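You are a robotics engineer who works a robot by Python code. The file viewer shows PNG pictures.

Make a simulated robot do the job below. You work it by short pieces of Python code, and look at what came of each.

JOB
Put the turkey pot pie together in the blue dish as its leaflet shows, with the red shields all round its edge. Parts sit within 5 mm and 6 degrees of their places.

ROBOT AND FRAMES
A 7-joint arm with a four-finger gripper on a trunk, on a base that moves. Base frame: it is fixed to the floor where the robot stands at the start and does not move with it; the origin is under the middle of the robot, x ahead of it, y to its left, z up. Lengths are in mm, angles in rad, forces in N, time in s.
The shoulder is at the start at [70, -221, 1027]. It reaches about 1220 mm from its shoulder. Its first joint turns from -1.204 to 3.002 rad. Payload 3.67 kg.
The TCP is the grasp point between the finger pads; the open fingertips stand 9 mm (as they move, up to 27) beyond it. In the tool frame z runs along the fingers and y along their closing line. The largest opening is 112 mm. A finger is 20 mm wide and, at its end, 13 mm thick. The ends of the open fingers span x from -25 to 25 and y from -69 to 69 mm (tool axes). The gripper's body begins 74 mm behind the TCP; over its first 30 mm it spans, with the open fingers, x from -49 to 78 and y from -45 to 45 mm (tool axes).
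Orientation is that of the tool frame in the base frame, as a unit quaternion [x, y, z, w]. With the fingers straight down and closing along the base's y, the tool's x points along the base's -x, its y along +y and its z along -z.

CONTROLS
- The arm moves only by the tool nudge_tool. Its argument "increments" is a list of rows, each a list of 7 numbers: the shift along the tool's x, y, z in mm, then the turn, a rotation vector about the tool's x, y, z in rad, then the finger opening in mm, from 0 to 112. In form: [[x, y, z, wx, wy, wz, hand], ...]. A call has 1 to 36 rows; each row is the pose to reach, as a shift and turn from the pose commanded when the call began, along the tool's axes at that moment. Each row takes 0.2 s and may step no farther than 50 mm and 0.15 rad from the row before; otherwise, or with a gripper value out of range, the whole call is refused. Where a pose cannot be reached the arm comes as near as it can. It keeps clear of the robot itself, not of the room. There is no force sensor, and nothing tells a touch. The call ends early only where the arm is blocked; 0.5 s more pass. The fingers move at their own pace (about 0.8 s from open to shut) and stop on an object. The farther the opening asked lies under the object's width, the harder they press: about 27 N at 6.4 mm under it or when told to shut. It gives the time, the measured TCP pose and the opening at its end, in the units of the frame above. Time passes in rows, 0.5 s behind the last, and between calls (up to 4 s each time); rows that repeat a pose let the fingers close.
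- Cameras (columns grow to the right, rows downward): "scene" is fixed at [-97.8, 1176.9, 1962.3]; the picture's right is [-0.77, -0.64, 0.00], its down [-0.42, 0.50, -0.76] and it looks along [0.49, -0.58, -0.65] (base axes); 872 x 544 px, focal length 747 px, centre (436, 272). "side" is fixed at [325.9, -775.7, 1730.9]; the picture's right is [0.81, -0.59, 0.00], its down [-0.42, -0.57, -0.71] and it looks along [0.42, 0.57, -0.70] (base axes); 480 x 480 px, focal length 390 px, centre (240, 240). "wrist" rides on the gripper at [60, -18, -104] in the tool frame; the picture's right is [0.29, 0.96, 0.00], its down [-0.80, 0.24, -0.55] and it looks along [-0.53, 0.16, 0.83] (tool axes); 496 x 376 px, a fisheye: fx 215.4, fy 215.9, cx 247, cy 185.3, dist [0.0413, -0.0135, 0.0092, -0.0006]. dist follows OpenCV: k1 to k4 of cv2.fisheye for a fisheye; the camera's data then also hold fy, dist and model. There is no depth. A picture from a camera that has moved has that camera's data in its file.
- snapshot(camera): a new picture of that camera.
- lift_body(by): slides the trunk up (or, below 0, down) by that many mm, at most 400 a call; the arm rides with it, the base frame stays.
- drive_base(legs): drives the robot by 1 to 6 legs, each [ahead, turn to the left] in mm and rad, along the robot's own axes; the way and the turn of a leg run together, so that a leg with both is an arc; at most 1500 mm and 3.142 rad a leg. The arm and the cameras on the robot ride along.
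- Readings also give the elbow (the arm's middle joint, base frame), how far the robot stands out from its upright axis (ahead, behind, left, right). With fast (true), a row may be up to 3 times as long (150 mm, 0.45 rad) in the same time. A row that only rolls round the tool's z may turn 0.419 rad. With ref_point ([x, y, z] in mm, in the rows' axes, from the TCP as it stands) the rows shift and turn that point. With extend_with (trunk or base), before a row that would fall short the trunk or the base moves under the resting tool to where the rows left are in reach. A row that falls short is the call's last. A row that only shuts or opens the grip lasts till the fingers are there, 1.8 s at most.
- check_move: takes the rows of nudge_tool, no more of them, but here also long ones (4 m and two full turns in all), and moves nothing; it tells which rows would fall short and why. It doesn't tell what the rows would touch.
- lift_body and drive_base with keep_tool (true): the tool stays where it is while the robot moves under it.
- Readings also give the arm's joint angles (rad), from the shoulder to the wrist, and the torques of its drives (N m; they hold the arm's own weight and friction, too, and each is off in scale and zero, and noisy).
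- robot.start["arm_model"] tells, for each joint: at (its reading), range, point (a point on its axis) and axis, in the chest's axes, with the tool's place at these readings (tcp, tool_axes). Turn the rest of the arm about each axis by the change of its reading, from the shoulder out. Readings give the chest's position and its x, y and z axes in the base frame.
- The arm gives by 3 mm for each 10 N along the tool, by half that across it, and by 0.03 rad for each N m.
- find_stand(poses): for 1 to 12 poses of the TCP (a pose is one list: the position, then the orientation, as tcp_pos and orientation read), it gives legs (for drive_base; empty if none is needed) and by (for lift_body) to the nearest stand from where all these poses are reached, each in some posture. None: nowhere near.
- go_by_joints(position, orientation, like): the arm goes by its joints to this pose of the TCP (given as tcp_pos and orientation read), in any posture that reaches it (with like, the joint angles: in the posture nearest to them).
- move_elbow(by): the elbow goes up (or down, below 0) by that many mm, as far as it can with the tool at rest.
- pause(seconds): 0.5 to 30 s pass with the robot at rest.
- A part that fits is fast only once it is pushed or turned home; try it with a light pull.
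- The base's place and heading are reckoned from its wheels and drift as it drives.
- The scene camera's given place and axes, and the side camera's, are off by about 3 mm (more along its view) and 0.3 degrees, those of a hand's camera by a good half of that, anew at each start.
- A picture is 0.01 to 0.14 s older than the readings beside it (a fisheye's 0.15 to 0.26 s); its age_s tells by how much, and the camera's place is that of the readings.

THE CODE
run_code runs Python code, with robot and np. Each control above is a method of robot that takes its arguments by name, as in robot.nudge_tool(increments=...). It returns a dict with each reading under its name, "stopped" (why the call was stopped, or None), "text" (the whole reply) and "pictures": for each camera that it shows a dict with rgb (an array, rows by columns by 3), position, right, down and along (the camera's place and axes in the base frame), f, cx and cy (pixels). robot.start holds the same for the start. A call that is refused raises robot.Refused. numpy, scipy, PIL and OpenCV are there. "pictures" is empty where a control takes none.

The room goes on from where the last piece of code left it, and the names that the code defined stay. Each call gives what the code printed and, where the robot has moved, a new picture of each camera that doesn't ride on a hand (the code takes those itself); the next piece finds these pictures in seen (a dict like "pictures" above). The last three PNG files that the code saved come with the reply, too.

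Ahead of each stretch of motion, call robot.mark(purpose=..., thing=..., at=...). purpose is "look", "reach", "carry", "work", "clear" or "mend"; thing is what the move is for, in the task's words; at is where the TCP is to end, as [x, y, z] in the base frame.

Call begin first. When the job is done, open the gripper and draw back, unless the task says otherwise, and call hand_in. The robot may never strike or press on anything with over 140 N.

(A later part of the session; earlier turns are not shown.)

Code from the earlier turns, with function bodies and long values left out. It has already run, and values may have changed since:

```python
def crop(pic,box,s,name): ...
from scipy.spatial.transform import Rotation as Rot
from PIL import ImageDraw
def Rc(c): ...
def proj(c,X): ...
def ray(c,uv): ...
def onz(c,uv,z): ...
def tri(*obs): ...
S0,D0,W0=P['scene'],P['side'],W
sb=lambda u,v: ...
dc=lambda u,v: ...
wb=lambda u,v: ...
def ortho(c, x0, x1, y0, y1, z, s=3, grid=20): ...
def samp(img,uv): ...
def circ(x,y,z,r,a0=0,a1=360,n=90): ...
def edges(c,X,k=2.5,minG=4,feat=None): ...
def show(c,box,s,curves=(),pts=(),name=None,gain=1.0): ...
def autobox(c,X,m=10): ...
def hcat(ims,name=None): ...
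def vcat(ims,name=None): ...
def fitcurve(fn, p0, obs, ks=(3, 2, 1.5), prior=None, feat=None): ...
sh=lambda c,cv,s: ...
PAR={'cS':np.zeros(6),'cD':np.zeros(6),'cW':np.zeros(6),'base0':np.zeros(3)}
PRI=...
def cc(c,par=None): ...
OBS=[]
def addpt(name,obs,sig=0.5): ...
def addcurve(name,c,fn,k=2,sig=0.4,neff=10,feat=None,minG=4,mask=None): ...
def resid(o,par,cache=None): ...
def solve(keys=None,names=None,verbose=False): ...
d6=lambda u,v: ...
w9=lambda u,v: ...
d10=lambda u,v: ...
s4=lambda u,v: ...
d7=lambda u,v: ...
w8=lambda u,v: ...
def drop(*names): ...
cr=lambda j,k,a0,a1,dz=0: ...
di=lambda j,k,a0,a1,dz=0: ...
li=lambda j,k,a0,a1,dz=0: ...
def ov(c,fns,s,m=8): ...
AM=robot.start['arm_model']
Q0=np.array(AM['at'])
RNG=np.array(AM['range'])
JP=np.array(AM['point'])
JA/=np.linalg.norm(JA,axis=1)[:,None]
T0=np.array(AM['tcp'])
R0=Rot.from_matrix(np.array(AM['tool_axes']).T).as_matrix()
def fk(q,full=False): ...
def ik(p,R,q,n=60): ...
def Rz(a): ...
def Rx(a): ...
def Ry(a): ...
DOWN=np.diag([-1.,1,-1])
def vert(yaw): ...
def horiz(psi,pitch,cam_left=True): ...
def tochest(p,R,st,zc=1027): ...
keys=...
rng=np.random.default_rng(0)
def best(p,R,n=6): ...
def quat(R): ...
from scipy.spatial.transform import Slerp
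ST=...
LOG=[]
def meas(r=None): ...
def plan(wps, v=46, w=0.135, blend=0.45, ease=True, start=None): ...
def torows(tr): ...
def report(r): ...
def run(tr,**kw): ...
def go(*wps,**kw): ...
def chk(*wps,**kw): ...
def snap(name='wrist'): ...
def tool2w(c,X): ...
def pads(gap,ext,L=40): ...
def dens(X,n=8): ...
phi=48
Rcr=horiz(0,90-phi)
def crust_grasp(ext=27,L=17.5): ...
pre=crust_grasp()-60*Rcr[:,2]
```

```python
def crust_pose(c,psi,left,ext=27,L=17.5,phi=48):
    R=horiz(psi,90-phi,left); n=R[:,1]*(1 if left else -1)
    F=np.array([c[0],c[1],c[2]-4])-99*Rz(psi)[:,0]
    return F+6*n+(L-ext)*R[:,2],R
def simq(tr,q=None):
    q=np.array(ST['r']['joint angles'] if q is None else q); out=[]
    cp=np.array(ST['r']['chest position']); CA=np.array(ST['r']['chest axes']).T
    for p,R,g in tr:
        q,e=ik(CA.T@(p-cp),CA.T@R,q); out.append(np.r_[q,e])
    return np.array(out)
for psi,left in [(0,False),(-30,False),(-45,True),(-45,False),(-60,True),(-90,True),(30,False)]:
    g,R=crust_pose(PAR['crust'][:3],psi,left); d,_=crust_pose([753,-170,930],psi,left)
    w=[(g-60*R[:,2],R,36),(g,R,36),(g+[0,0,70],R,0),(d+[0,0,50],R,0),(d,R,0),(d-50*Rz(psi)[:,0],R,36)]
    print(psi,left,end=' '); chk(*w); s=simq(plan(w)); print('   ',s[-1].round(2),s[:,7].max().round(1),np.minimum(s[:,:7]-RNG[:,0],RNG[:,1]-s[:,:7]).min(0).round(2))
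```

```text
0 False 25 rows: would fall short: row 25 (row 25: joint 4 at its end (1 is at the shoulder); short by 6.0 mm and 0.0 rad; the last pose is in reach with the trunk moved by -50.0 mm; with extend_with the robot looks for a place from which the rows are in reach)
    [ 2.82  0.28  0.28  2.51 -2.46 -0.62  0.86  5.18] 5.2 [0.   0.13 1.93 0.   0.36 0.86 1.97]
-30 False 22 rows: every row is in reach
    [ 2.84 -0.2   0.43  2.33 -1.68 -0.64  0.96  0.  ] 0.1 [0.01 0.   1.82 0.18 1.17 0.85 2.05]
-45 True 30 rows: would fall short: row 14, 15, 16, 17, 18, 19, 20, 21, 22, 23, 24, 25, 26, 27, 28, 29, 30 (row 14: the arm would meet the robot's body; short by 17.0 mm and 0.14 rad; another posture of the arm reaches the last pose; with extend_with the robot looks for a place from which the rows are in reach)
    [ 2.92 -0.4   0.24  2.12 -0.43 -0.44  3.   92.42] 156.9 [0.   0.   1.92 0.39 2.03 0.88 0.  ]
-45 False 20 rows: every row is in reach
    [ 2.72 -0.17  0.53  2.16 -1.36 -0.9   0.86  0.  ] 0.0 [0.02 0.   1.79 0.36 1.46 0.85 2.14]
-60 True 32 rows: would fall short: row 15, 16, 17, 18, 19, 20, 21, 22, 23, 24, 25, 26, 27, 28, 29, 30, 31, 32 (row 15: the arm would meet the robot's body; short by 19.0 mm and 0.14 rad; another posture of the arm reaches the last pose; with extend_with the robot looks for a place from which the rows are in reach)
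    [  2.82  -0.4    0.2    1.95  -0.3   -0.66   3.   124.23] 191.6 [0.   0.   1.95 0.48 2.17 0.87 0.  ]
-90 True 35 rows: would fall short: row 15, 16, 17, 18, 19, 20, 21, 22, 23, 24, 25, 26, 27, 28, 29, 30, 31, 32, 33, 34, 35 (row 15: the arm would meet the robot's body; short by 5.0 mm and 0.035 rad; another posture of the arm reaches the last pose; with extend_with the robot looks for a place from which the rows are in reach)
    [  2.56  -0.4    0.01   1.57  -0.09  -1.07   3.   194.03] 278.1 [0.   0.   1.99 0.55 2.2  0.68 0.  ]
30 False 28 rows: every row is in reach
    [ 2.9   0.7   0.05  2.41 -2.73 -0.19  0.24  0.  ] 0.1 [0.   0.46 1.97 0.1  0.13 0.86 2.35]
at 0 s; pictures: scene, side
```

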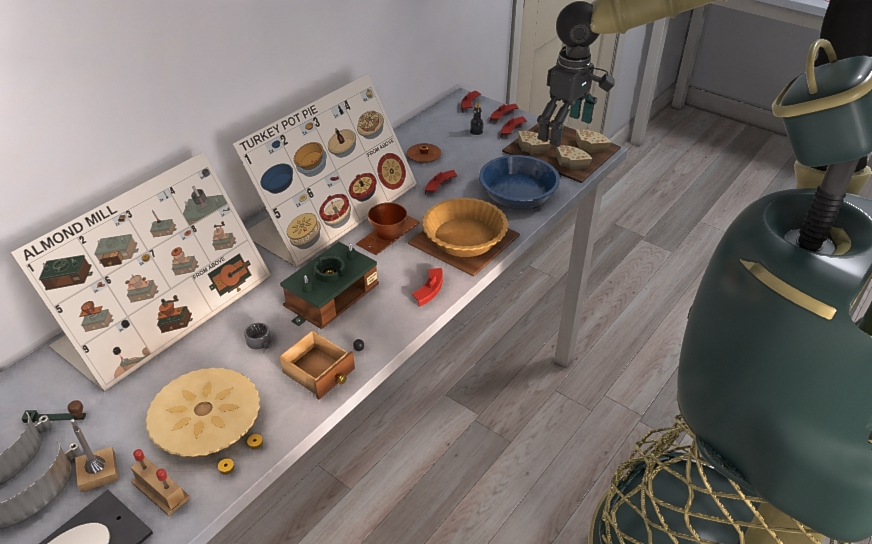

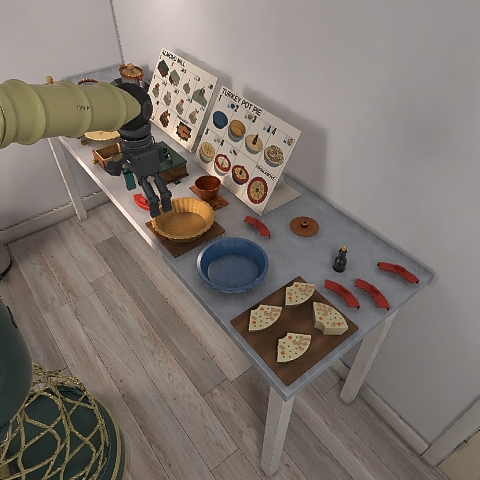

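```python
g,Rcr=crust_pose(PAR['crust'][:3],-45,False)
robot.mark(purpose='reach',thing='bottom crust',at=list(map(float,g)))
go((g-55*Rcr[:,2],Rcr,36))
W1=snap(); S1=snap('scene'); D1=snap('side')
print(W1['tcp'][1].T@(W1['position']-W1['tcp'][0]), Rc(W1)@W1['tcp'][1])
F=[cr(2,3,0,360),cr(2,4,0,360),cr(5,6,0,360),cr(7,8,0,360),di(2,3,0,360)]
show(cc(W1),(0,0,496,376),3,[f(PAR) for f in F]+[tool2w(W1,dens(p)) for p in pads(36,26)],name='a.png')
```

```text
t 2.5 stopped None tcp [633.2 175.8 955.8] err [0.3 1.7 1.2] [ 0.04 -0.17 -0.  ] gap 36.1 
 q [2.463, -0.241, 0.949, 1.787, -1.285, -1.401, 0.857] tq [34.89, 23.02, 5.05, -8.56, -0.89, -0.98, -0.01] elbow [398.7, -69.7, 1402.1] chest [0.0, -0.3, 1027.4]
[  60.461  -19.317 -102.665] [[ 0.289  0.957 -0.001]
 [-0.797  0.241 -0.554]
 [-0.53   0.161  0.833]]
at 2 s; pictures: scene, side, a.png
```

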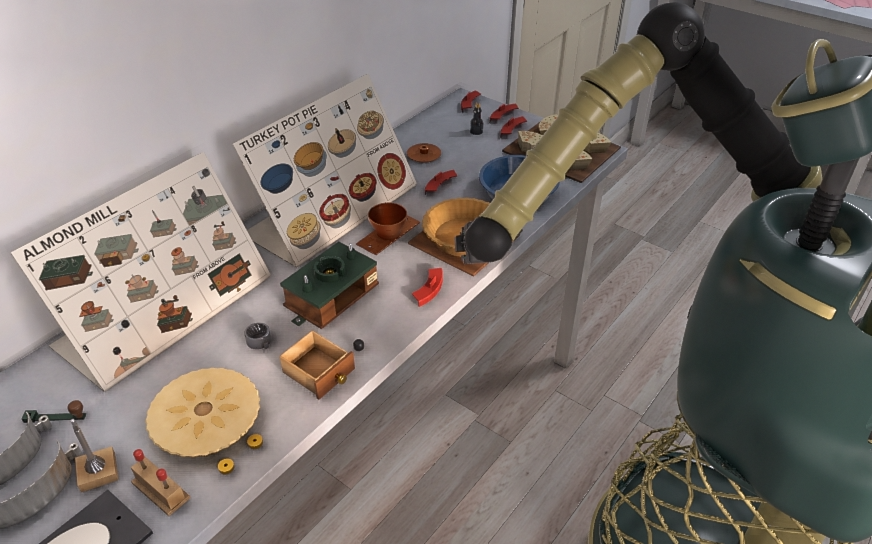

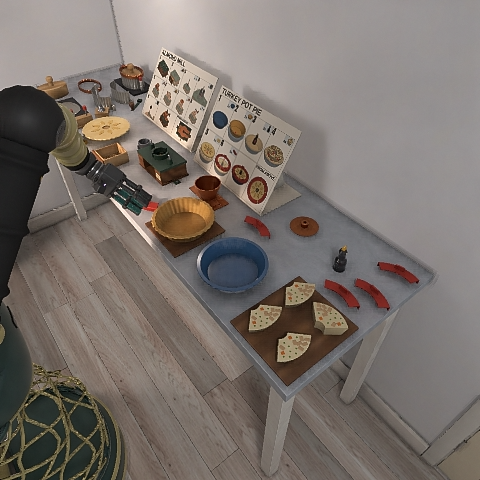

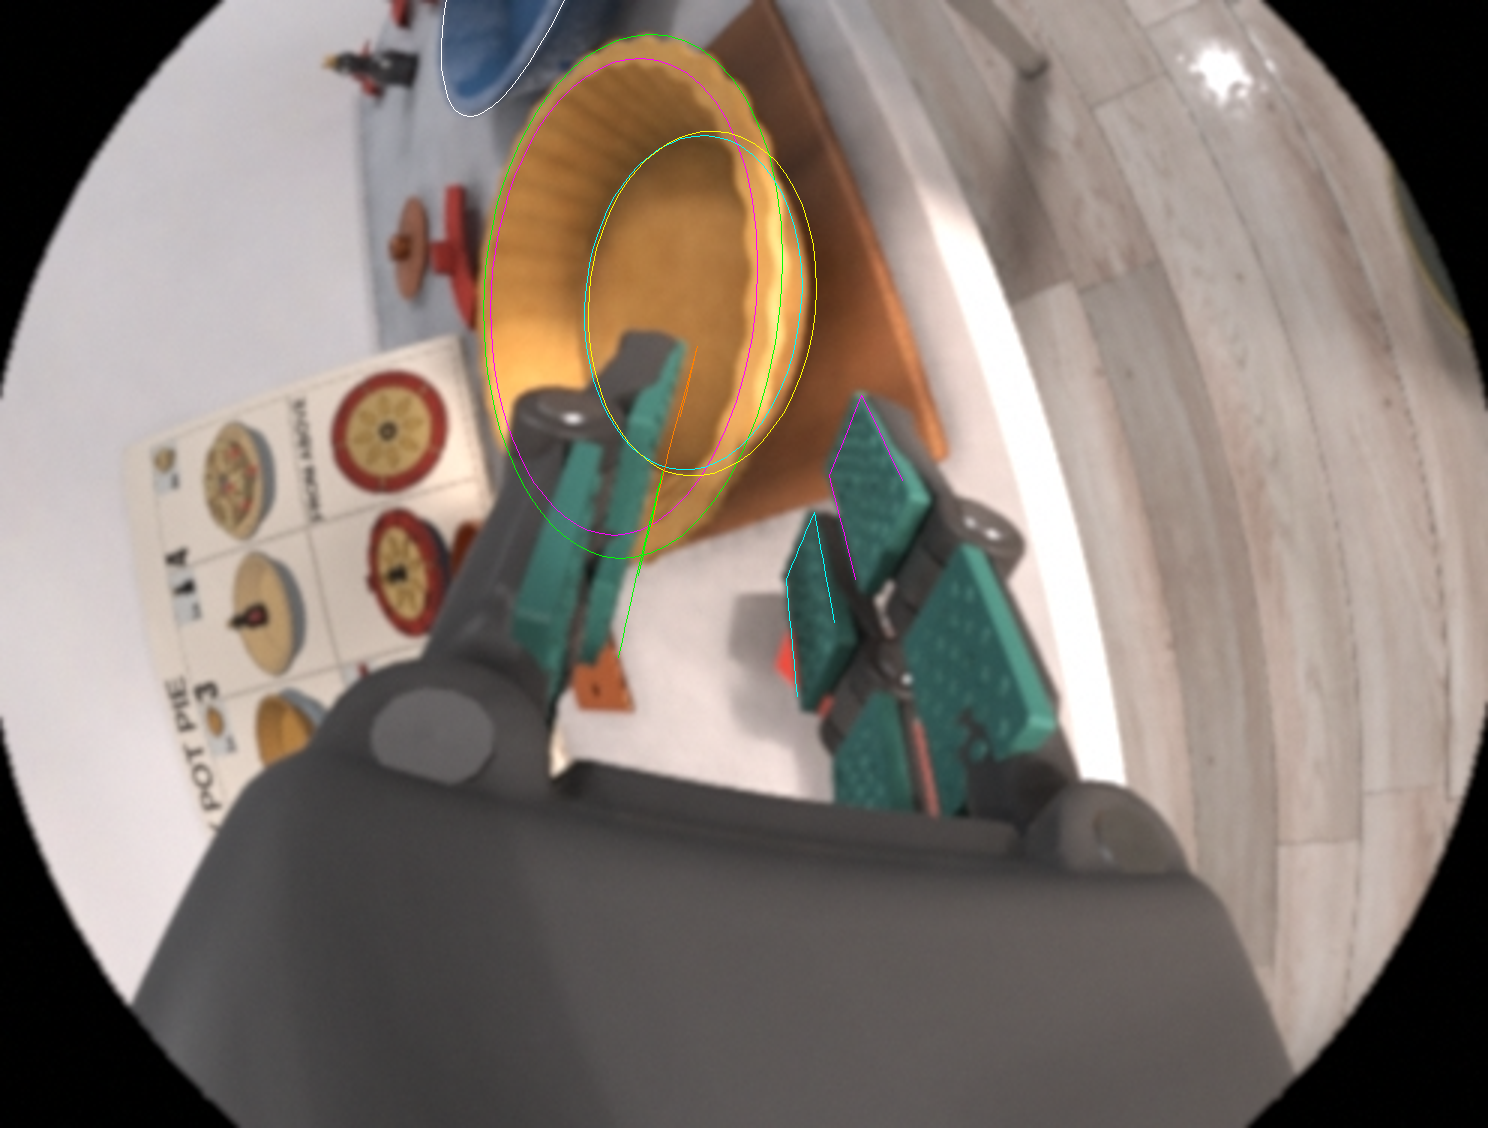

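```python
def zoom(c,box,s,name=None,gain=1.0,step=10,curves=()):
    im=show(cc(c),box,s,curves,gain=gain); d=ImageDraw.Draw(im,'RGBA')
    for u in range(int(np.ceil(box[0]/step))*step,box[2],step):
        d.line([((u-box[0])*s,0),((u-box[0])*s,8)],fill=(255,255,0)); d.text(((u-box[0])*s+2,8),str(u),fill=(255,255,0))
    for v in range(int(np.ceil(box[1]/step))*step,box[3],step):
        d.line([(0,(v-box[1])*s),(8,(v-box[1])*s)],fill=(255,255,0)); d.text((10,(v-box[1])*s-4),str(v),fill=(255,255,0))
    if name: im.save(name)
    return im
zoom(W1,(160,100,350,250),8,'a.png',1.3)
zoom(W1,(90,0,280,170),8,'b.png')
hcat([zoom(W0,(100,90,180,220),8,gain=1.5),zoom(W0,(300,150,400,280),8,gain=1.3)],'c.png')
```

```text
at 2 s; pictures: a.png, b.png, c.png
```

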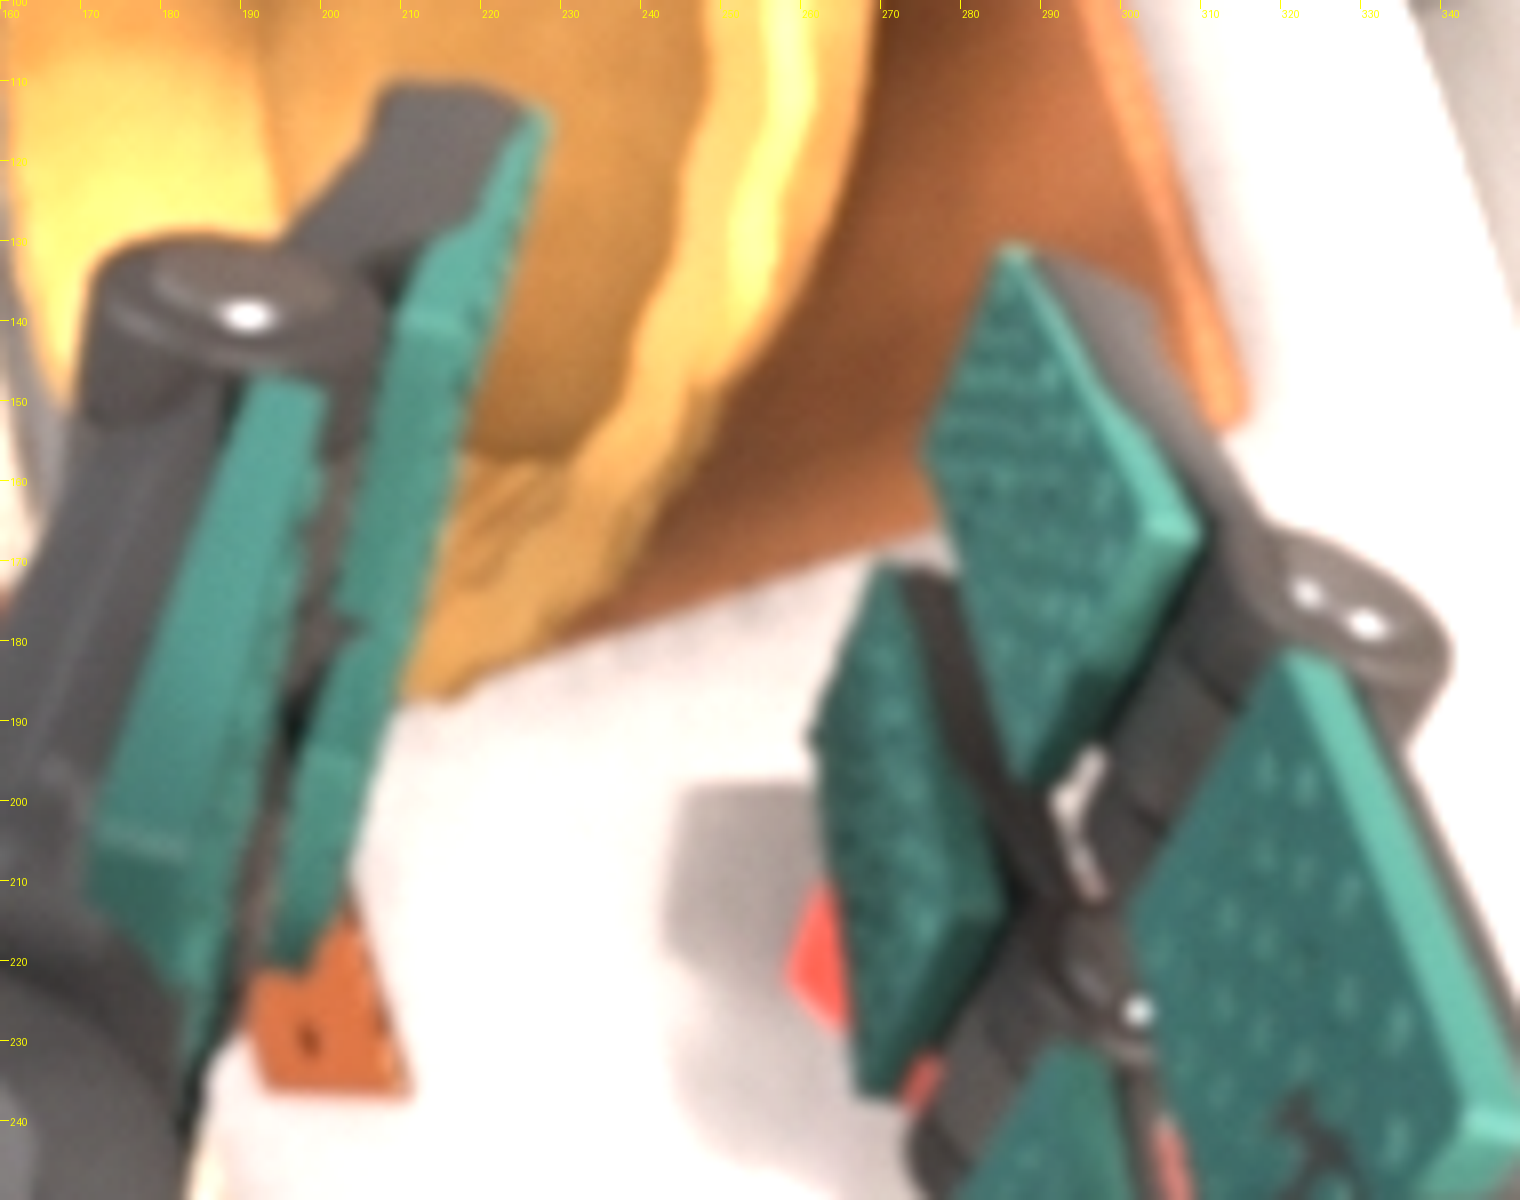

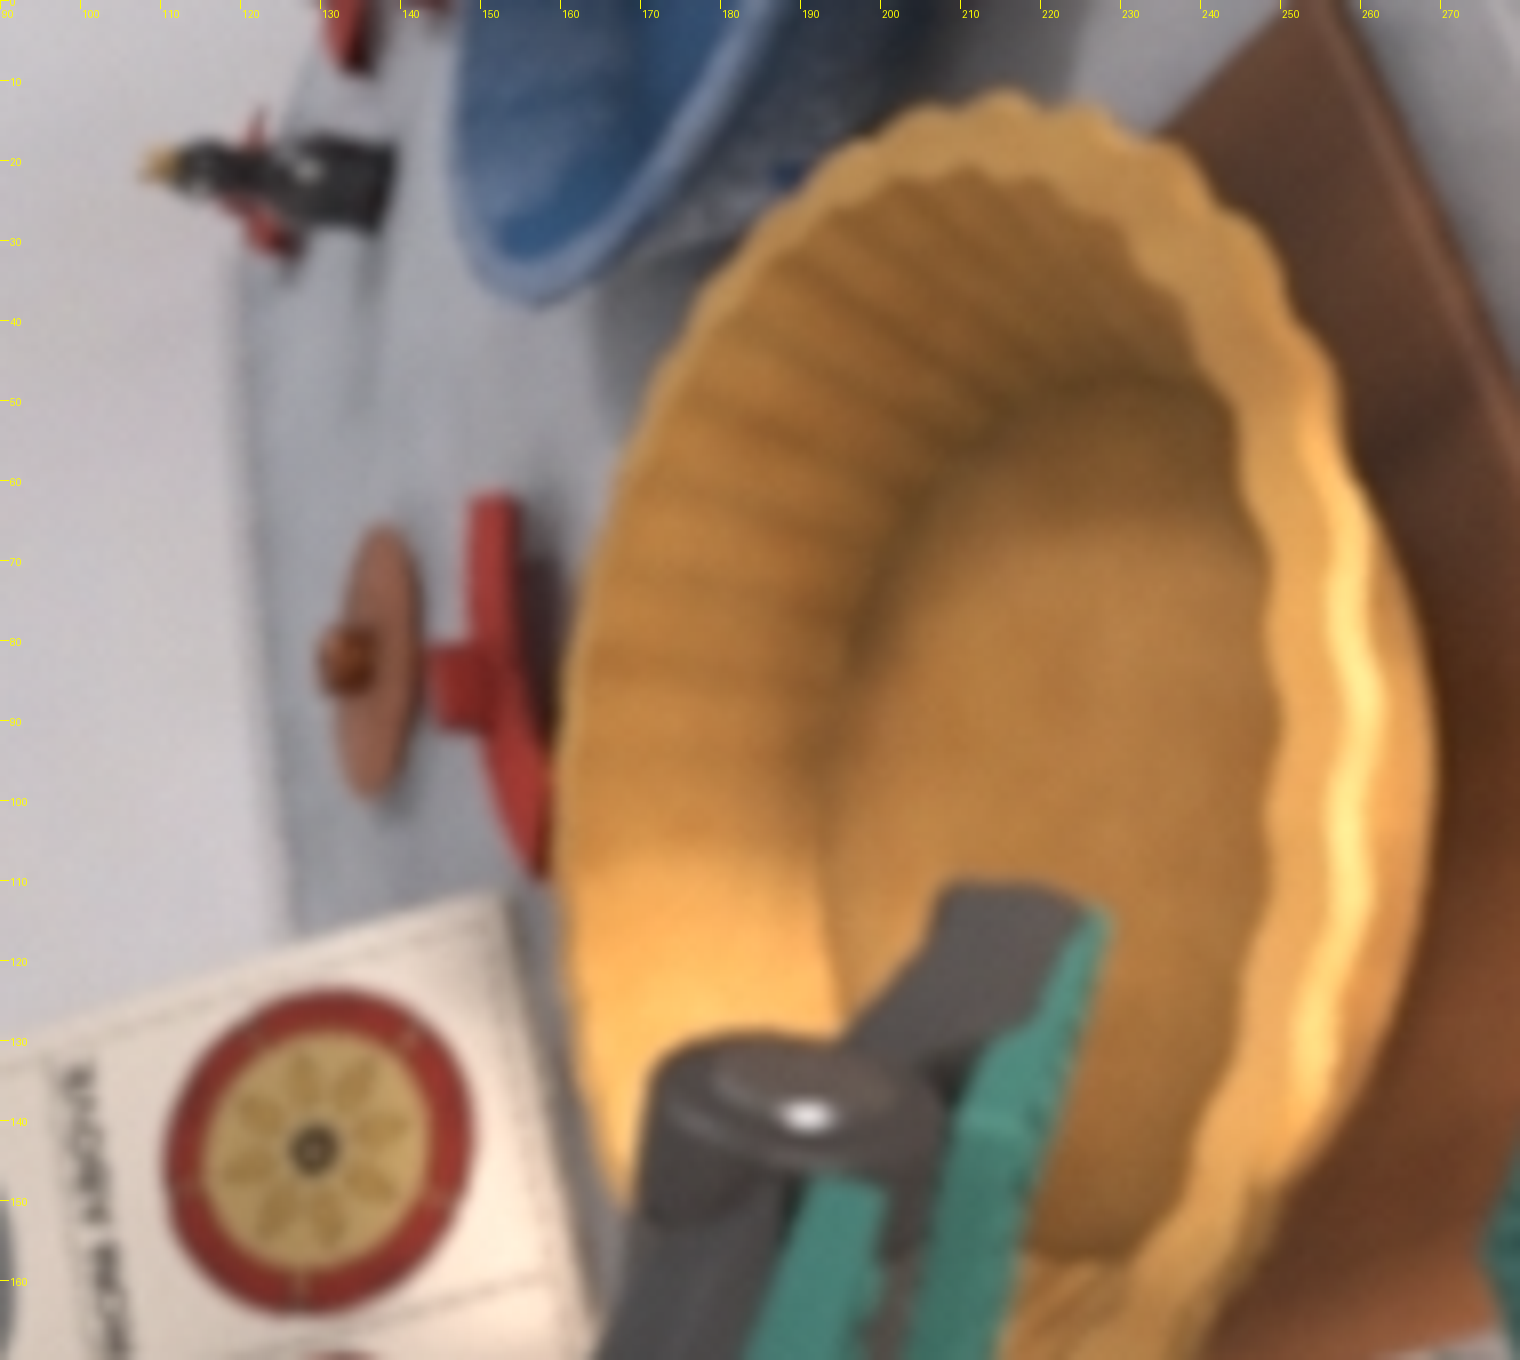

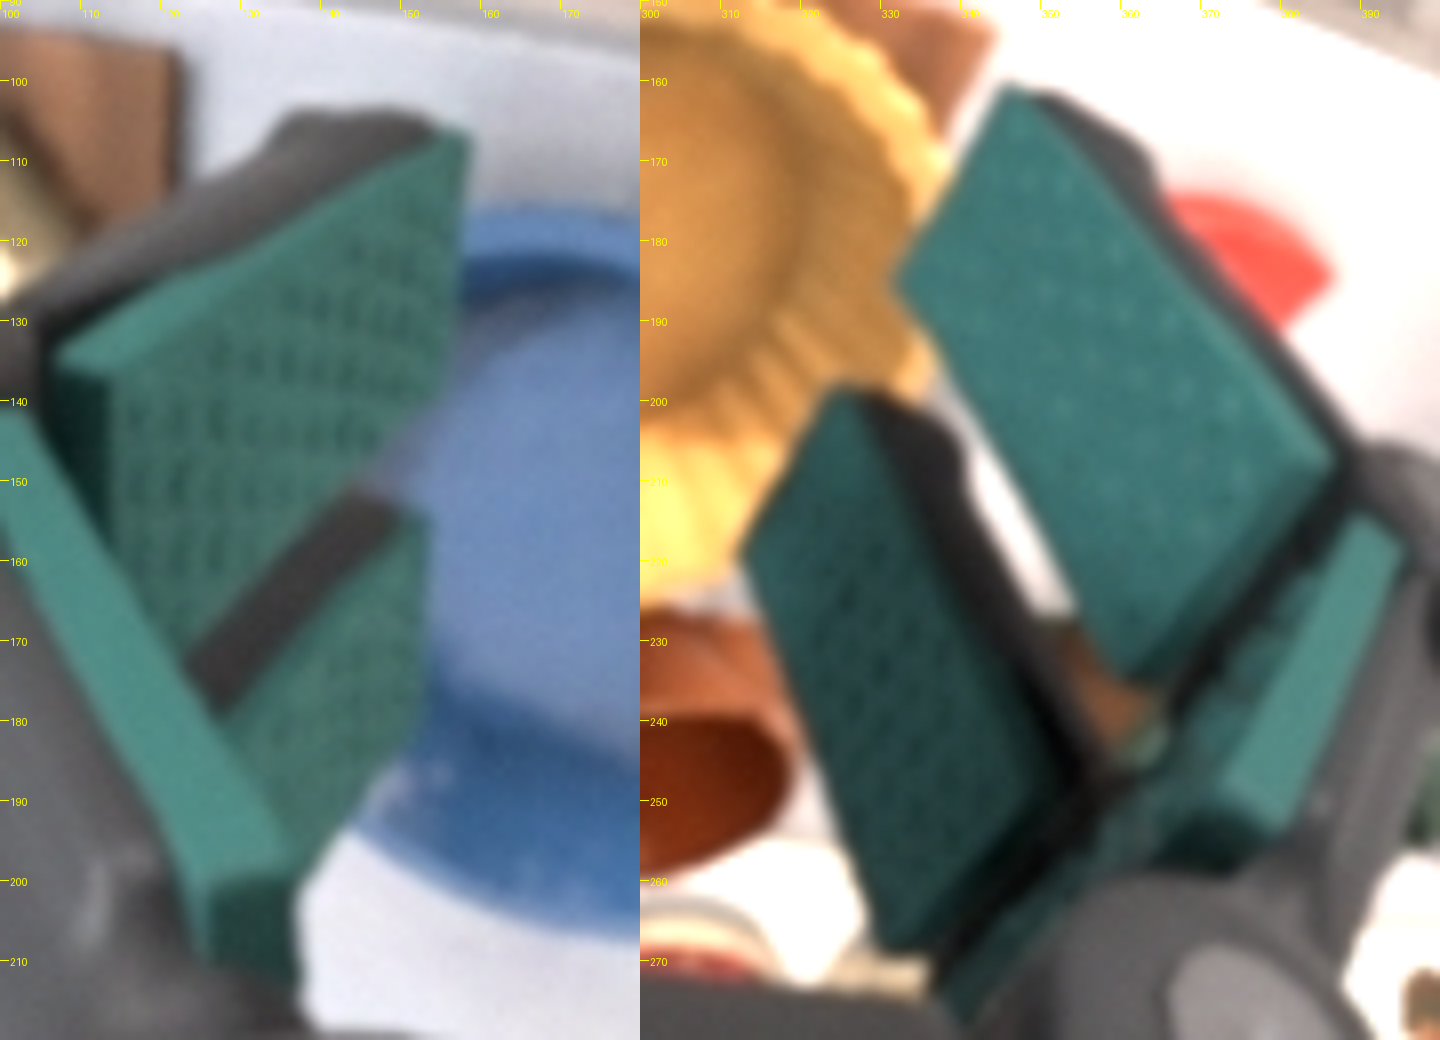

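```python
CP=np.array([60,-18,-104.]); al=np.array([-60,18,94.]); al/=np.linalg.norm(al); ri=np.array([18,60,0.]); ri/=np.linalg.norm(ri); CR=np.array([ri,np.cross(al,ri),al])
def toolcam(c):
    o=dict(c); o.update(position=CP,right=CR[0],down=CR[1],along=CR[2],kind='W'); o.pop('jit',None); o.pop('base',None); return o
WN=[0]
def fuse(c,cmd=None):
    # average the TCP reading and the camera reading into one tool pose
    Rt=Rot.from_matrix(Rc(c).T@CR); R=Rot.concatenate([Rt,Rot.from_matrix(c['tcp'][1])]).mean().as_matrix()
    pc=c['position']-R@CP
    if cmd is not None: print('cam-cmd',(pc-cmd).round(1),'read-cmd',(c['tcp'][0]-cmd).round(1))
    p=(pc+c['tcp'][0])/2; c['raw']=(c['position'],c['tcp']); c['tcp']=(p,R); A=CR@R.T
    c.update(position=p+R@CP,right=A[0],down=A[1],along=A[2])
    k='j%d'%WN[0]; WN[0]+=1; c['jit']=k; PAR[k]=np.zeros(6); PRI[k]=(np.zeros(6),np.array([.8,.8,.8,.0015,.0015,.0015])); return c
fuse(W0,np.array(robot.start['tcp_pos'])); fuse(W1,ST['p'])
W0['kind']='W'; PAR.pop('base0'); PRI.pop('base0')
PAR['pad']=np.array([24.5,5.5,0,36,9,26.,0]); PRI['pad']=(np.array([24.7,5.3,0,36,9,26.,0]),np.array([.7,.7,3,5,.7,5,1]))
def padpt(p,gap,ei,side,xs,rear):
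    xo,xi,dg,Lp=p['pad'][:4]; return [[xo,xi,-xi,-xo][xs],side*(gap+dg+rear*p['pad'][6])/2,p['pad'][ei]-rear*Lp]
def addpads(c,gap,ei,L):
    OBS.append(('pad',toolcam(c),(lambda p:np.array([padpt(p,gap,ei,*l[:3]) for l in L])),np.array([l[3:] for l in L],float),None,1/0.7))
addpads(W1,36.1,5,[(1,0,0,285.4,130.6),(1,1,0,275.1,156),(1,2,0,269.5,170.9),(1,3,0,261,192.3),(1,0,1,303.8,165.9),(1,1,1,286.9,197.3),(1,2,1,280.6,214.4),(1,3,1,267.5,237.3),(-1,0,0,229,114),(-1,0,1,219.8,141.9),(-1,3,1,198.1,221.5)])
addpads(W0,111.9,4,[(-1,0,0,158.8,106.9),(-1,1,0,156.3,136.3),(-1,2,0,153.8,154.6),(-1,3,0,152.8,181.9),(-1,0,1,114,136.9),(1,0,0,345.4,160.5),(1,1,0,331.5,185.3),(1,2,0,324,198.1),(1,3,0,312.1,219.4),(1,0,1,382.5,208.1),(1,1,1,359.8,235.3),(1,3,1,329.4,268.8)])
sd=solve(['cW','pad'],['pad'],True); print(PAR['cW'],sd['cW'],PAR['pad'],sd['pad'])
addpt('birdtip',[(W1,(107.5,20.8))],.8); addpt('knob',[(W1,(131.3,82.6))],.7); addpt('cb2',[(W1,(316,153))],.8)
PRI['crust']=(PAR['crust'].copy(),np.array([20,20,20,5,5,20,5,20,1.5]))
for it in range(2):
    k=[3,1.5][it]
    addcurve('cr_o',W1,cr(2,3,-140,15),k); addcurve('cr_i',W1,cr(2,4,130,290),k+1); addcurve('cr_b',W1,cr(7,8,165,215),k+1)
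    addcurve('cr_o',W0,cr(2,3,150,380),k); addcurve('cr_i',W0,cr(2,4,120,250),k); addcurve('cr_f',W0,cr(5,6,-40,30),k)
    addcurve('cr_o',S0,cr(2,3,-140,30),k); addcurve('cr_i',S0,cr(2,4,70,200),k); addcurve('cr_b',S0,cr(7,8,105,160),k); addcurve('cr_f',S0,cr(5,6,0,40),k)
    addcurve('cr_o',D0,cr(2,3,-30,70),k); addcurve('cr_f',D0,cr(5,6,-20,60),k); addcurve('cr_i',D0,cr(2,4,160,290),k)
    addcurve('di_i',S0,di(2,4,0,360),1.2); addcurve('di_i',D0,di(2,4,0,360),1.2); addcurve('di_i',W0,di(2,4,-40,170),1.5); addcurve('di_o',W0,di(2,3,-40,60),1.5); addcurve('di_f',W0,di(5,6,-40,60),3)
    addcurve('di_i',W1,di(2,4,0,110),1.5)
    addcurve('li_o',S0,li(2,3,-110,60),k); addcurve('li_h',S0,li(2,4,0,360),1.5); addcurve('li_o',W0,li(2,3,0,360),1.5,sig=.8)
    sd=solve(verbose=it==1)
for k in ['cS','cD','cW','j0','j1','pad','crust','dish','lid','birdtip','B','cb1','cb2']: print(k,PAR[k],sd[k])
F=[cr(2,3,0,360),cr(2,4,0,360),cr(5,6,0,360),cr(7,8,0,360),di(2,3,0,360),di(2,4,0,360)]
show(cc(W1),(100,0,350,240),5,[f(PAR) for f in F],name='a.png')
```

```text
cam-cmd [2.4 0.7 0.6] read-cmd [0. 0. 0.]
cam-cmd [1.2 0.1 1.2] read-cmd [0.3 1.7 1.2]
pad W 11 0.74 | pad W 12 0.75 | 
[ 0.445 -0.97   0.618  0.001 -0.002  0.001] [0.362 0.531 0.932 0.003 0.003 0.002] [24.456  5.679  1.086 45.155  8.864 26.733  1.957] [0.233 0.189 0.6   0.545 0.664 0.824 0.495]
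A S 1 0.19 | A D 1 0.21 | B S 1 0.5 | B D 1 0.17 | B W 1 0.2 | C S 1 0.72 | C D 1 0.22 | C W 1 0.34 | birdtip S 1 0.26 | birdtip D 1 0.54 | cb1 S 1 0.15 | cb1 D 1 0.3 | cb1 W 1 0.05 | cb2 S 1 0.39 | cb2 D 1 0.5 | cb2 W 1 0.49 | cb3 D 1 0.31 | cb3 W 1 0.21 | knob S 1 0.28 | knob D 1 0.13 | leafTR S 1 0.11 | leafTR D 1 0.14 | dknob S 1 0.14 | dknob D 1 0.34 | dknob W 1 0.05 | nut1 S 1 0.08 | nut1 D 1 0.05 | nut1 W 1 0.17 | nut2 S 1 0.08 | nut2 W 1 0.21 | ball S 1 0.04 | ball W 1 0.06 | pin1 S 1 0.0 | pin1 W 1 0.0 | pin2 S 1 0.01 | pin2 W 1 0.03 | lidc S 1 0.07 | lidc W 1 0.15 | pad W 11 0.73 | pad W 12 0.74 | birdtip W 1 0.15 | knob W 1 0.46 | cb2 W 1 1.1 | cr_o W 58 0.62 | cr_i W 52 0.6 | cr_b W 44 0.94 | cr_o W 59 0.44 | cr_i W 57 0.45 | cr_f W 60 0.18 | cr_o S 59 0.22 | cr_i S 54 0.25 | cr_b S 60 0.16 | cr_f S 60 0.07 | cr_o D 57 0.38 | cr_f D 60 0.09 | cr_i D 41 0.77 | di_i S 50 0.12 | di_i D 55 0.14 | di_i W 35 0.19 | di_o W 58 0.16 | di_f W 43 0.91 | di_i W 52 0.35 | li_o S 60 0.33 | li_h S 60 0.09 | li_o W 58 0.55 | 
cS [ 0.568  1.233 -1.568  0.004 -0.001 -0.002] [2.537 2.506 4.042 0.002 0.002 0.002]
cD [ 1.576 -0.668  4.237  0.004 -0.001  0.001] [2.387 2.441 3.202 0.002 0.002 0.002]
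cW [ 0.335 -1.208  0.225  0.004 -0.003 -0.001] [0.253 0.474 0.881 0.002 0.002 0.002]
j0 [ 0.16   0.729 -0.25   0.001  0.    -0.001] [0.716 0.665 0.709 0.001 0.001 0.001]
j1 [ 0.605 -0.522  0.016 -0.    -0.001 -0.   ] [0.688 0.7   0.703 0.001 0.001 0.001]
pad [24.577  5.669  1.225 45.085  8.636 26.495  2.05 ] [0.226 0.191 0.601 0.527 0.63  0.79  0.488]
crust [732.735  75.395 911.606  98.591  87.413 872.216  69.628 868.643  72.158] [1.078 0.786 1.108 0.324 0.32  1.47  0.614 1.491 0.777]
dish [ 750.364 -168.838  904.949  100.504   91.716  848.773   77.466] [1.192 0.967 1.185 0.606 0.328 2.952 1.635]
lid [769.495 791.853 892.264  98.054  16.271] [2.168 2.002 2.206 0.504 0.266]
birdtip [1016.333 -338.886  949.657] [2.705 2.439 2.293]
B [ 645.282 -302.571  865.621] [1.648 1.748 2.415]
cb1 [641.324 -21.026 865.371] [1.294 1.097 1.808]
cb2 [635.761 166.857 865.963] [1.296 1.062 1.828]
at 2 s; pictures: a.png
```

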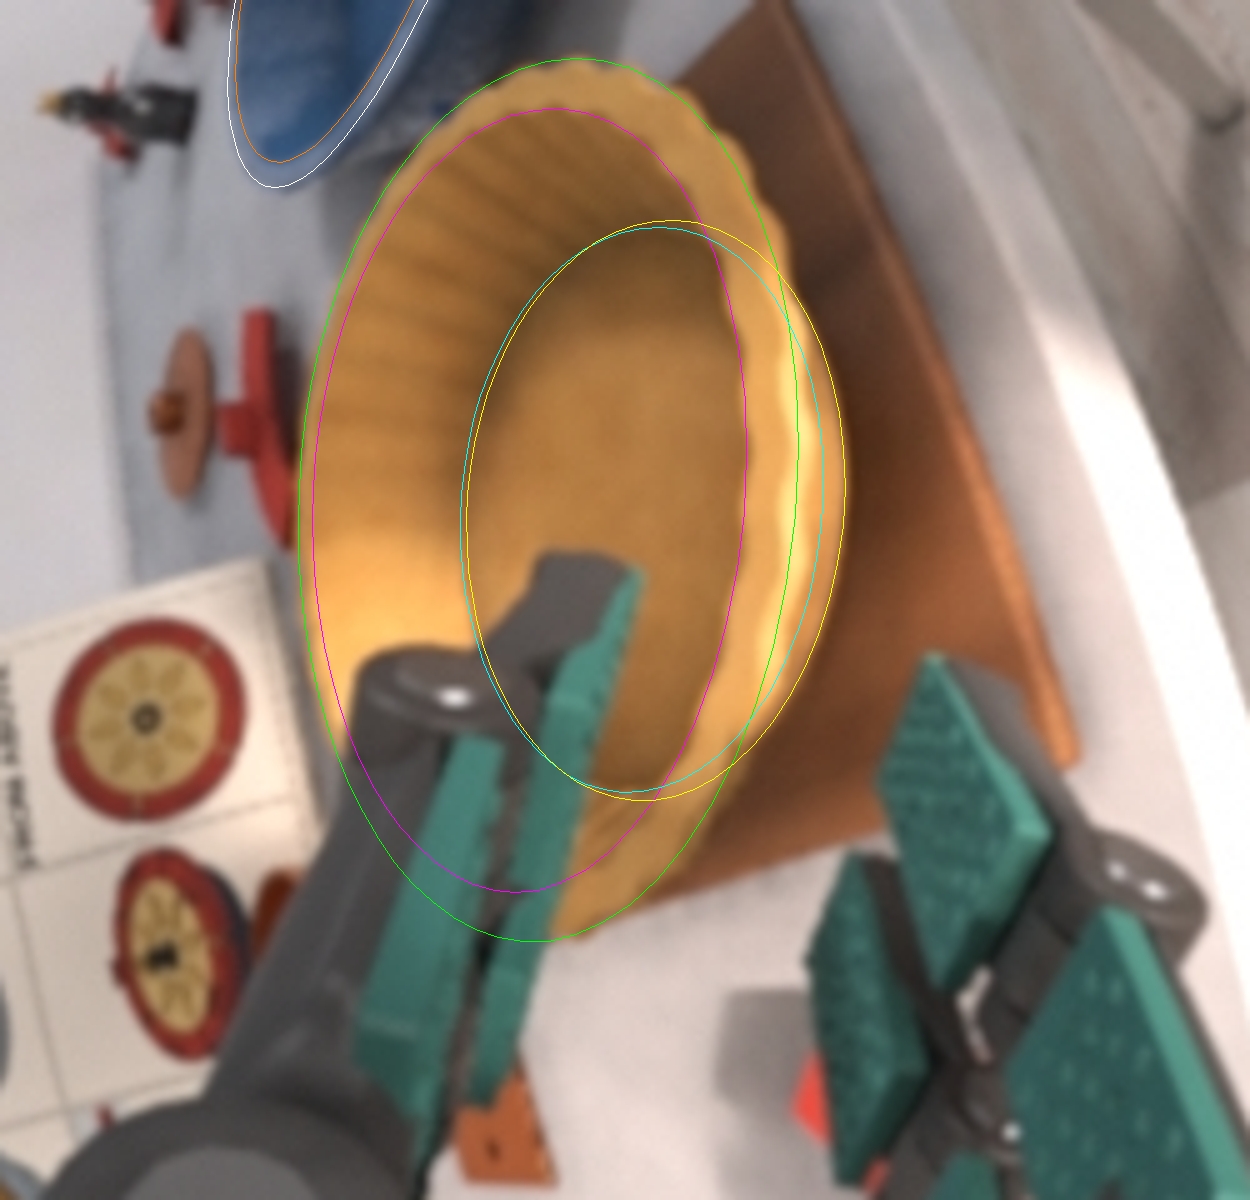

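```python
ST['p']=ST['p']+[1.0,0.6,0.7]
def ext(g): return 27-(60-np.sqrt(60**2-(g/2-13)**2))
g,Rcr=crust_pose(PAR['crust'][:3]+[0,0,-0.3],-45,False,ext=26.6,L=18.5)
g=g+0.4*Rz(-45)[:,0]-0.4*Rcr[:,1]
robot.mark(purpose='reach',thing='bottom crust',at=list(map(float,g)))
tr=plan([(g,Rcr,32,0.45)]); tr+=[(g,Rcr,20),(g,Rcr,0)]
run(tr)
W2=fuse(snap(),ST['p']); D2=snap('side')
show(cc(W2),(100,0,380,260),5,[f(PAR) for f in F],name='a.png')
crop(D2,(100,160,240,270),8,'b.png')
```

```text
t 4.6 stopped None tcp [661.5 146.2 918.3] err [-0.3 -0.1  0.8] [ 0.08 -0.26  0.04] gap 12.6 
 q [2.414, -0.232, 0.874, 1.801, -1.346, -1.34, 0.881] tq [37.12, 20.04, 4.82, -7.64, -0.71, -1.1, 0.05] elbow [417.6, -76.0, 1386.0] chest [-0.8, 0.4, 1027.2]
cam-cmd [0.8 0.9 1.2] read-cmd [-0.3 -0.1  0.8]
at 5 s; pictures: scene, side, a.png, b.png
```

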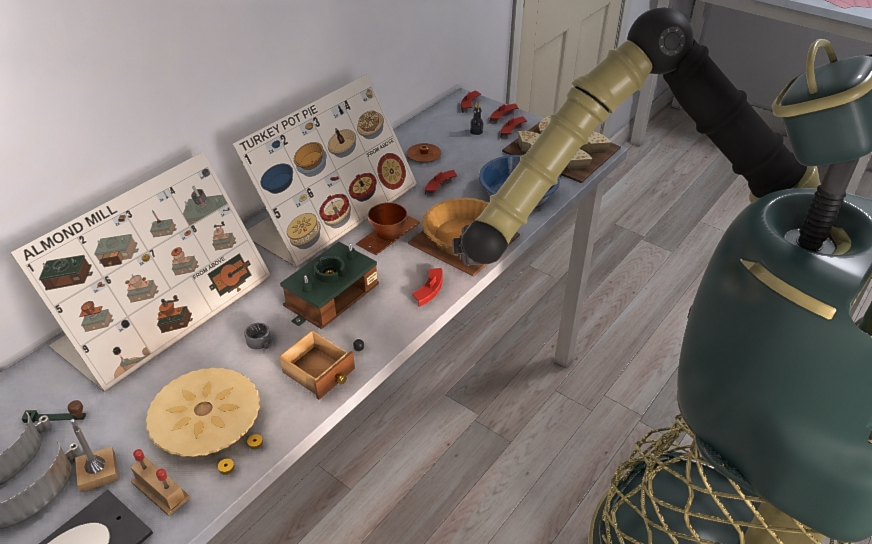

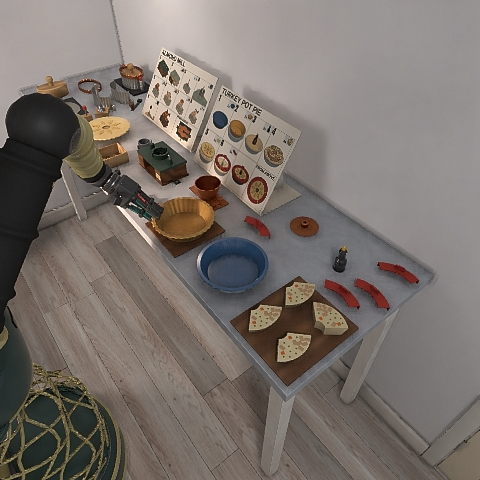

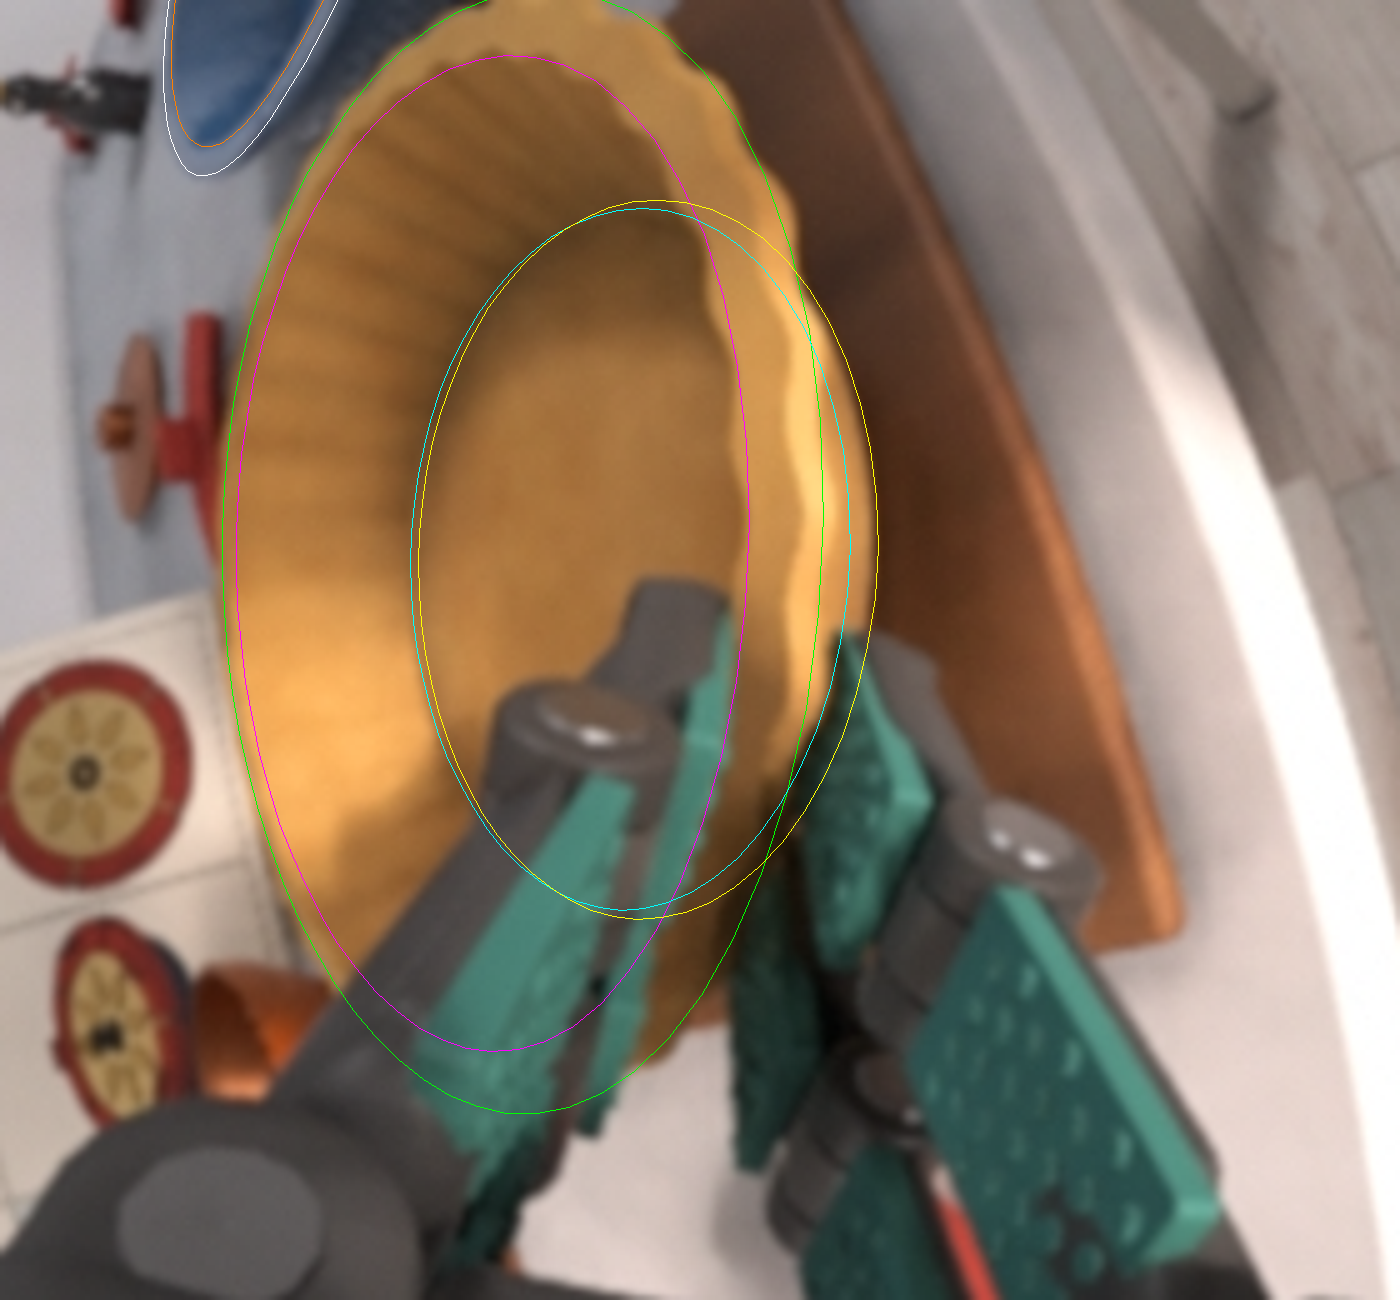

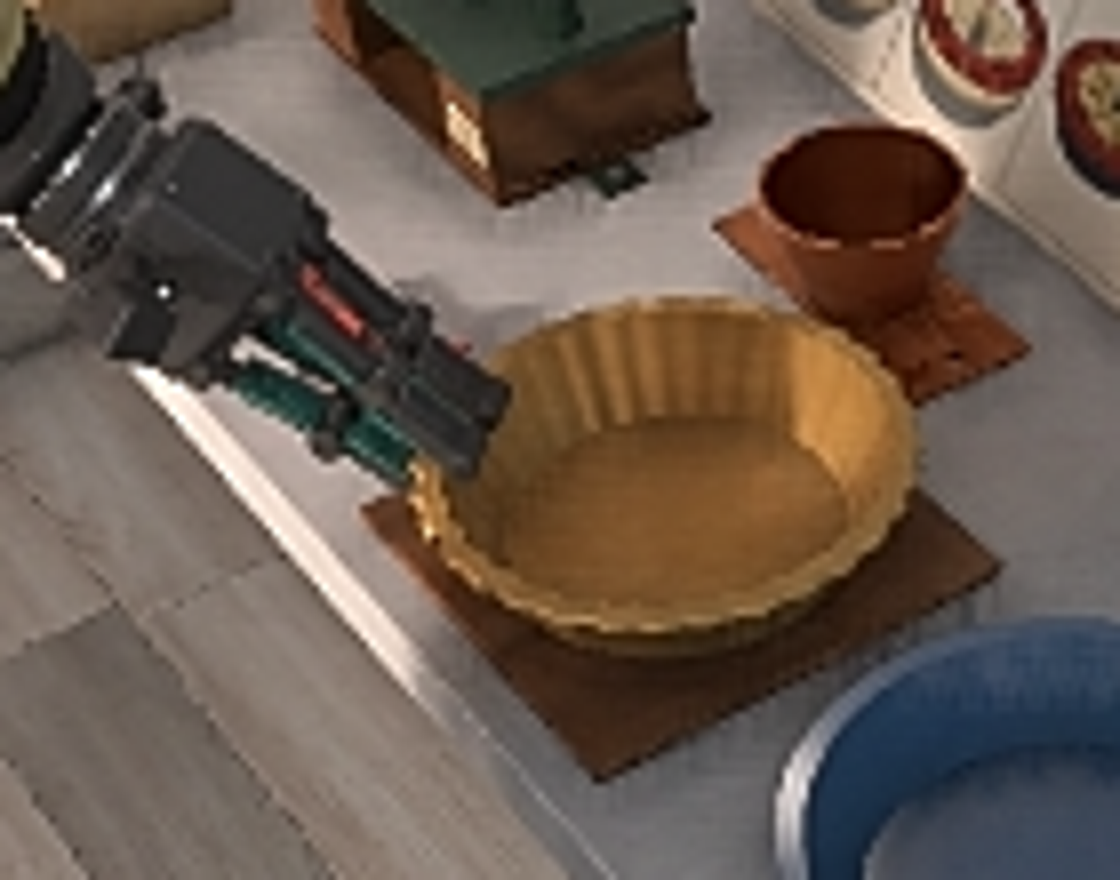

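```python
addpt('cb2',[(W2,(100+1183/5,935/5))],1.0)
robot.mark(purpose='carry',thing='bottom crust',at=[680,-98,940])
go((g+[0,0,75],Rcr,0,0.45))
W3=fuse(snap(),ST['p']); D3=snap('side')
def rigid(X,q,c0): return (X-c0)@Rot.from_rotvec(q[3:]).as_matrix().T+c0+q[:3]
c0=PAR['crust'][:3].copy()
show(cc(W3),(100,0,380,260),5,[f(PAR)+[0,0,75] for f in F[:3]]+[f(PAR) for f in F[4:]],name='a.png')
show(cc(D3),(100,140,280,300),6,[f(PAR)+[0,0,75] for f in F[:3]],name='b.png')
```

```text
t 6.1 stopped None tcp [659.8 147.1 991.6] err [-2.   0.8 -0.9] [0.12 0.19 0.14] gap 12.5 
 q [2.492, -0.175, 0.927, 1.778, -1.288, -1.396, 0.773] tq [37.51, 20.85, 5.37, -9.44, -0.94, -1.4, 0.02] elbow [392.9, -100.9, 1416.9] chest [0.6, 0.0, 1026.3]
cam-cmd [0.7 0.2 0.1] read-cmd [-2.   0.8 -0.9]
at 6 s; pictures: scene, side, a.png, b.png
```

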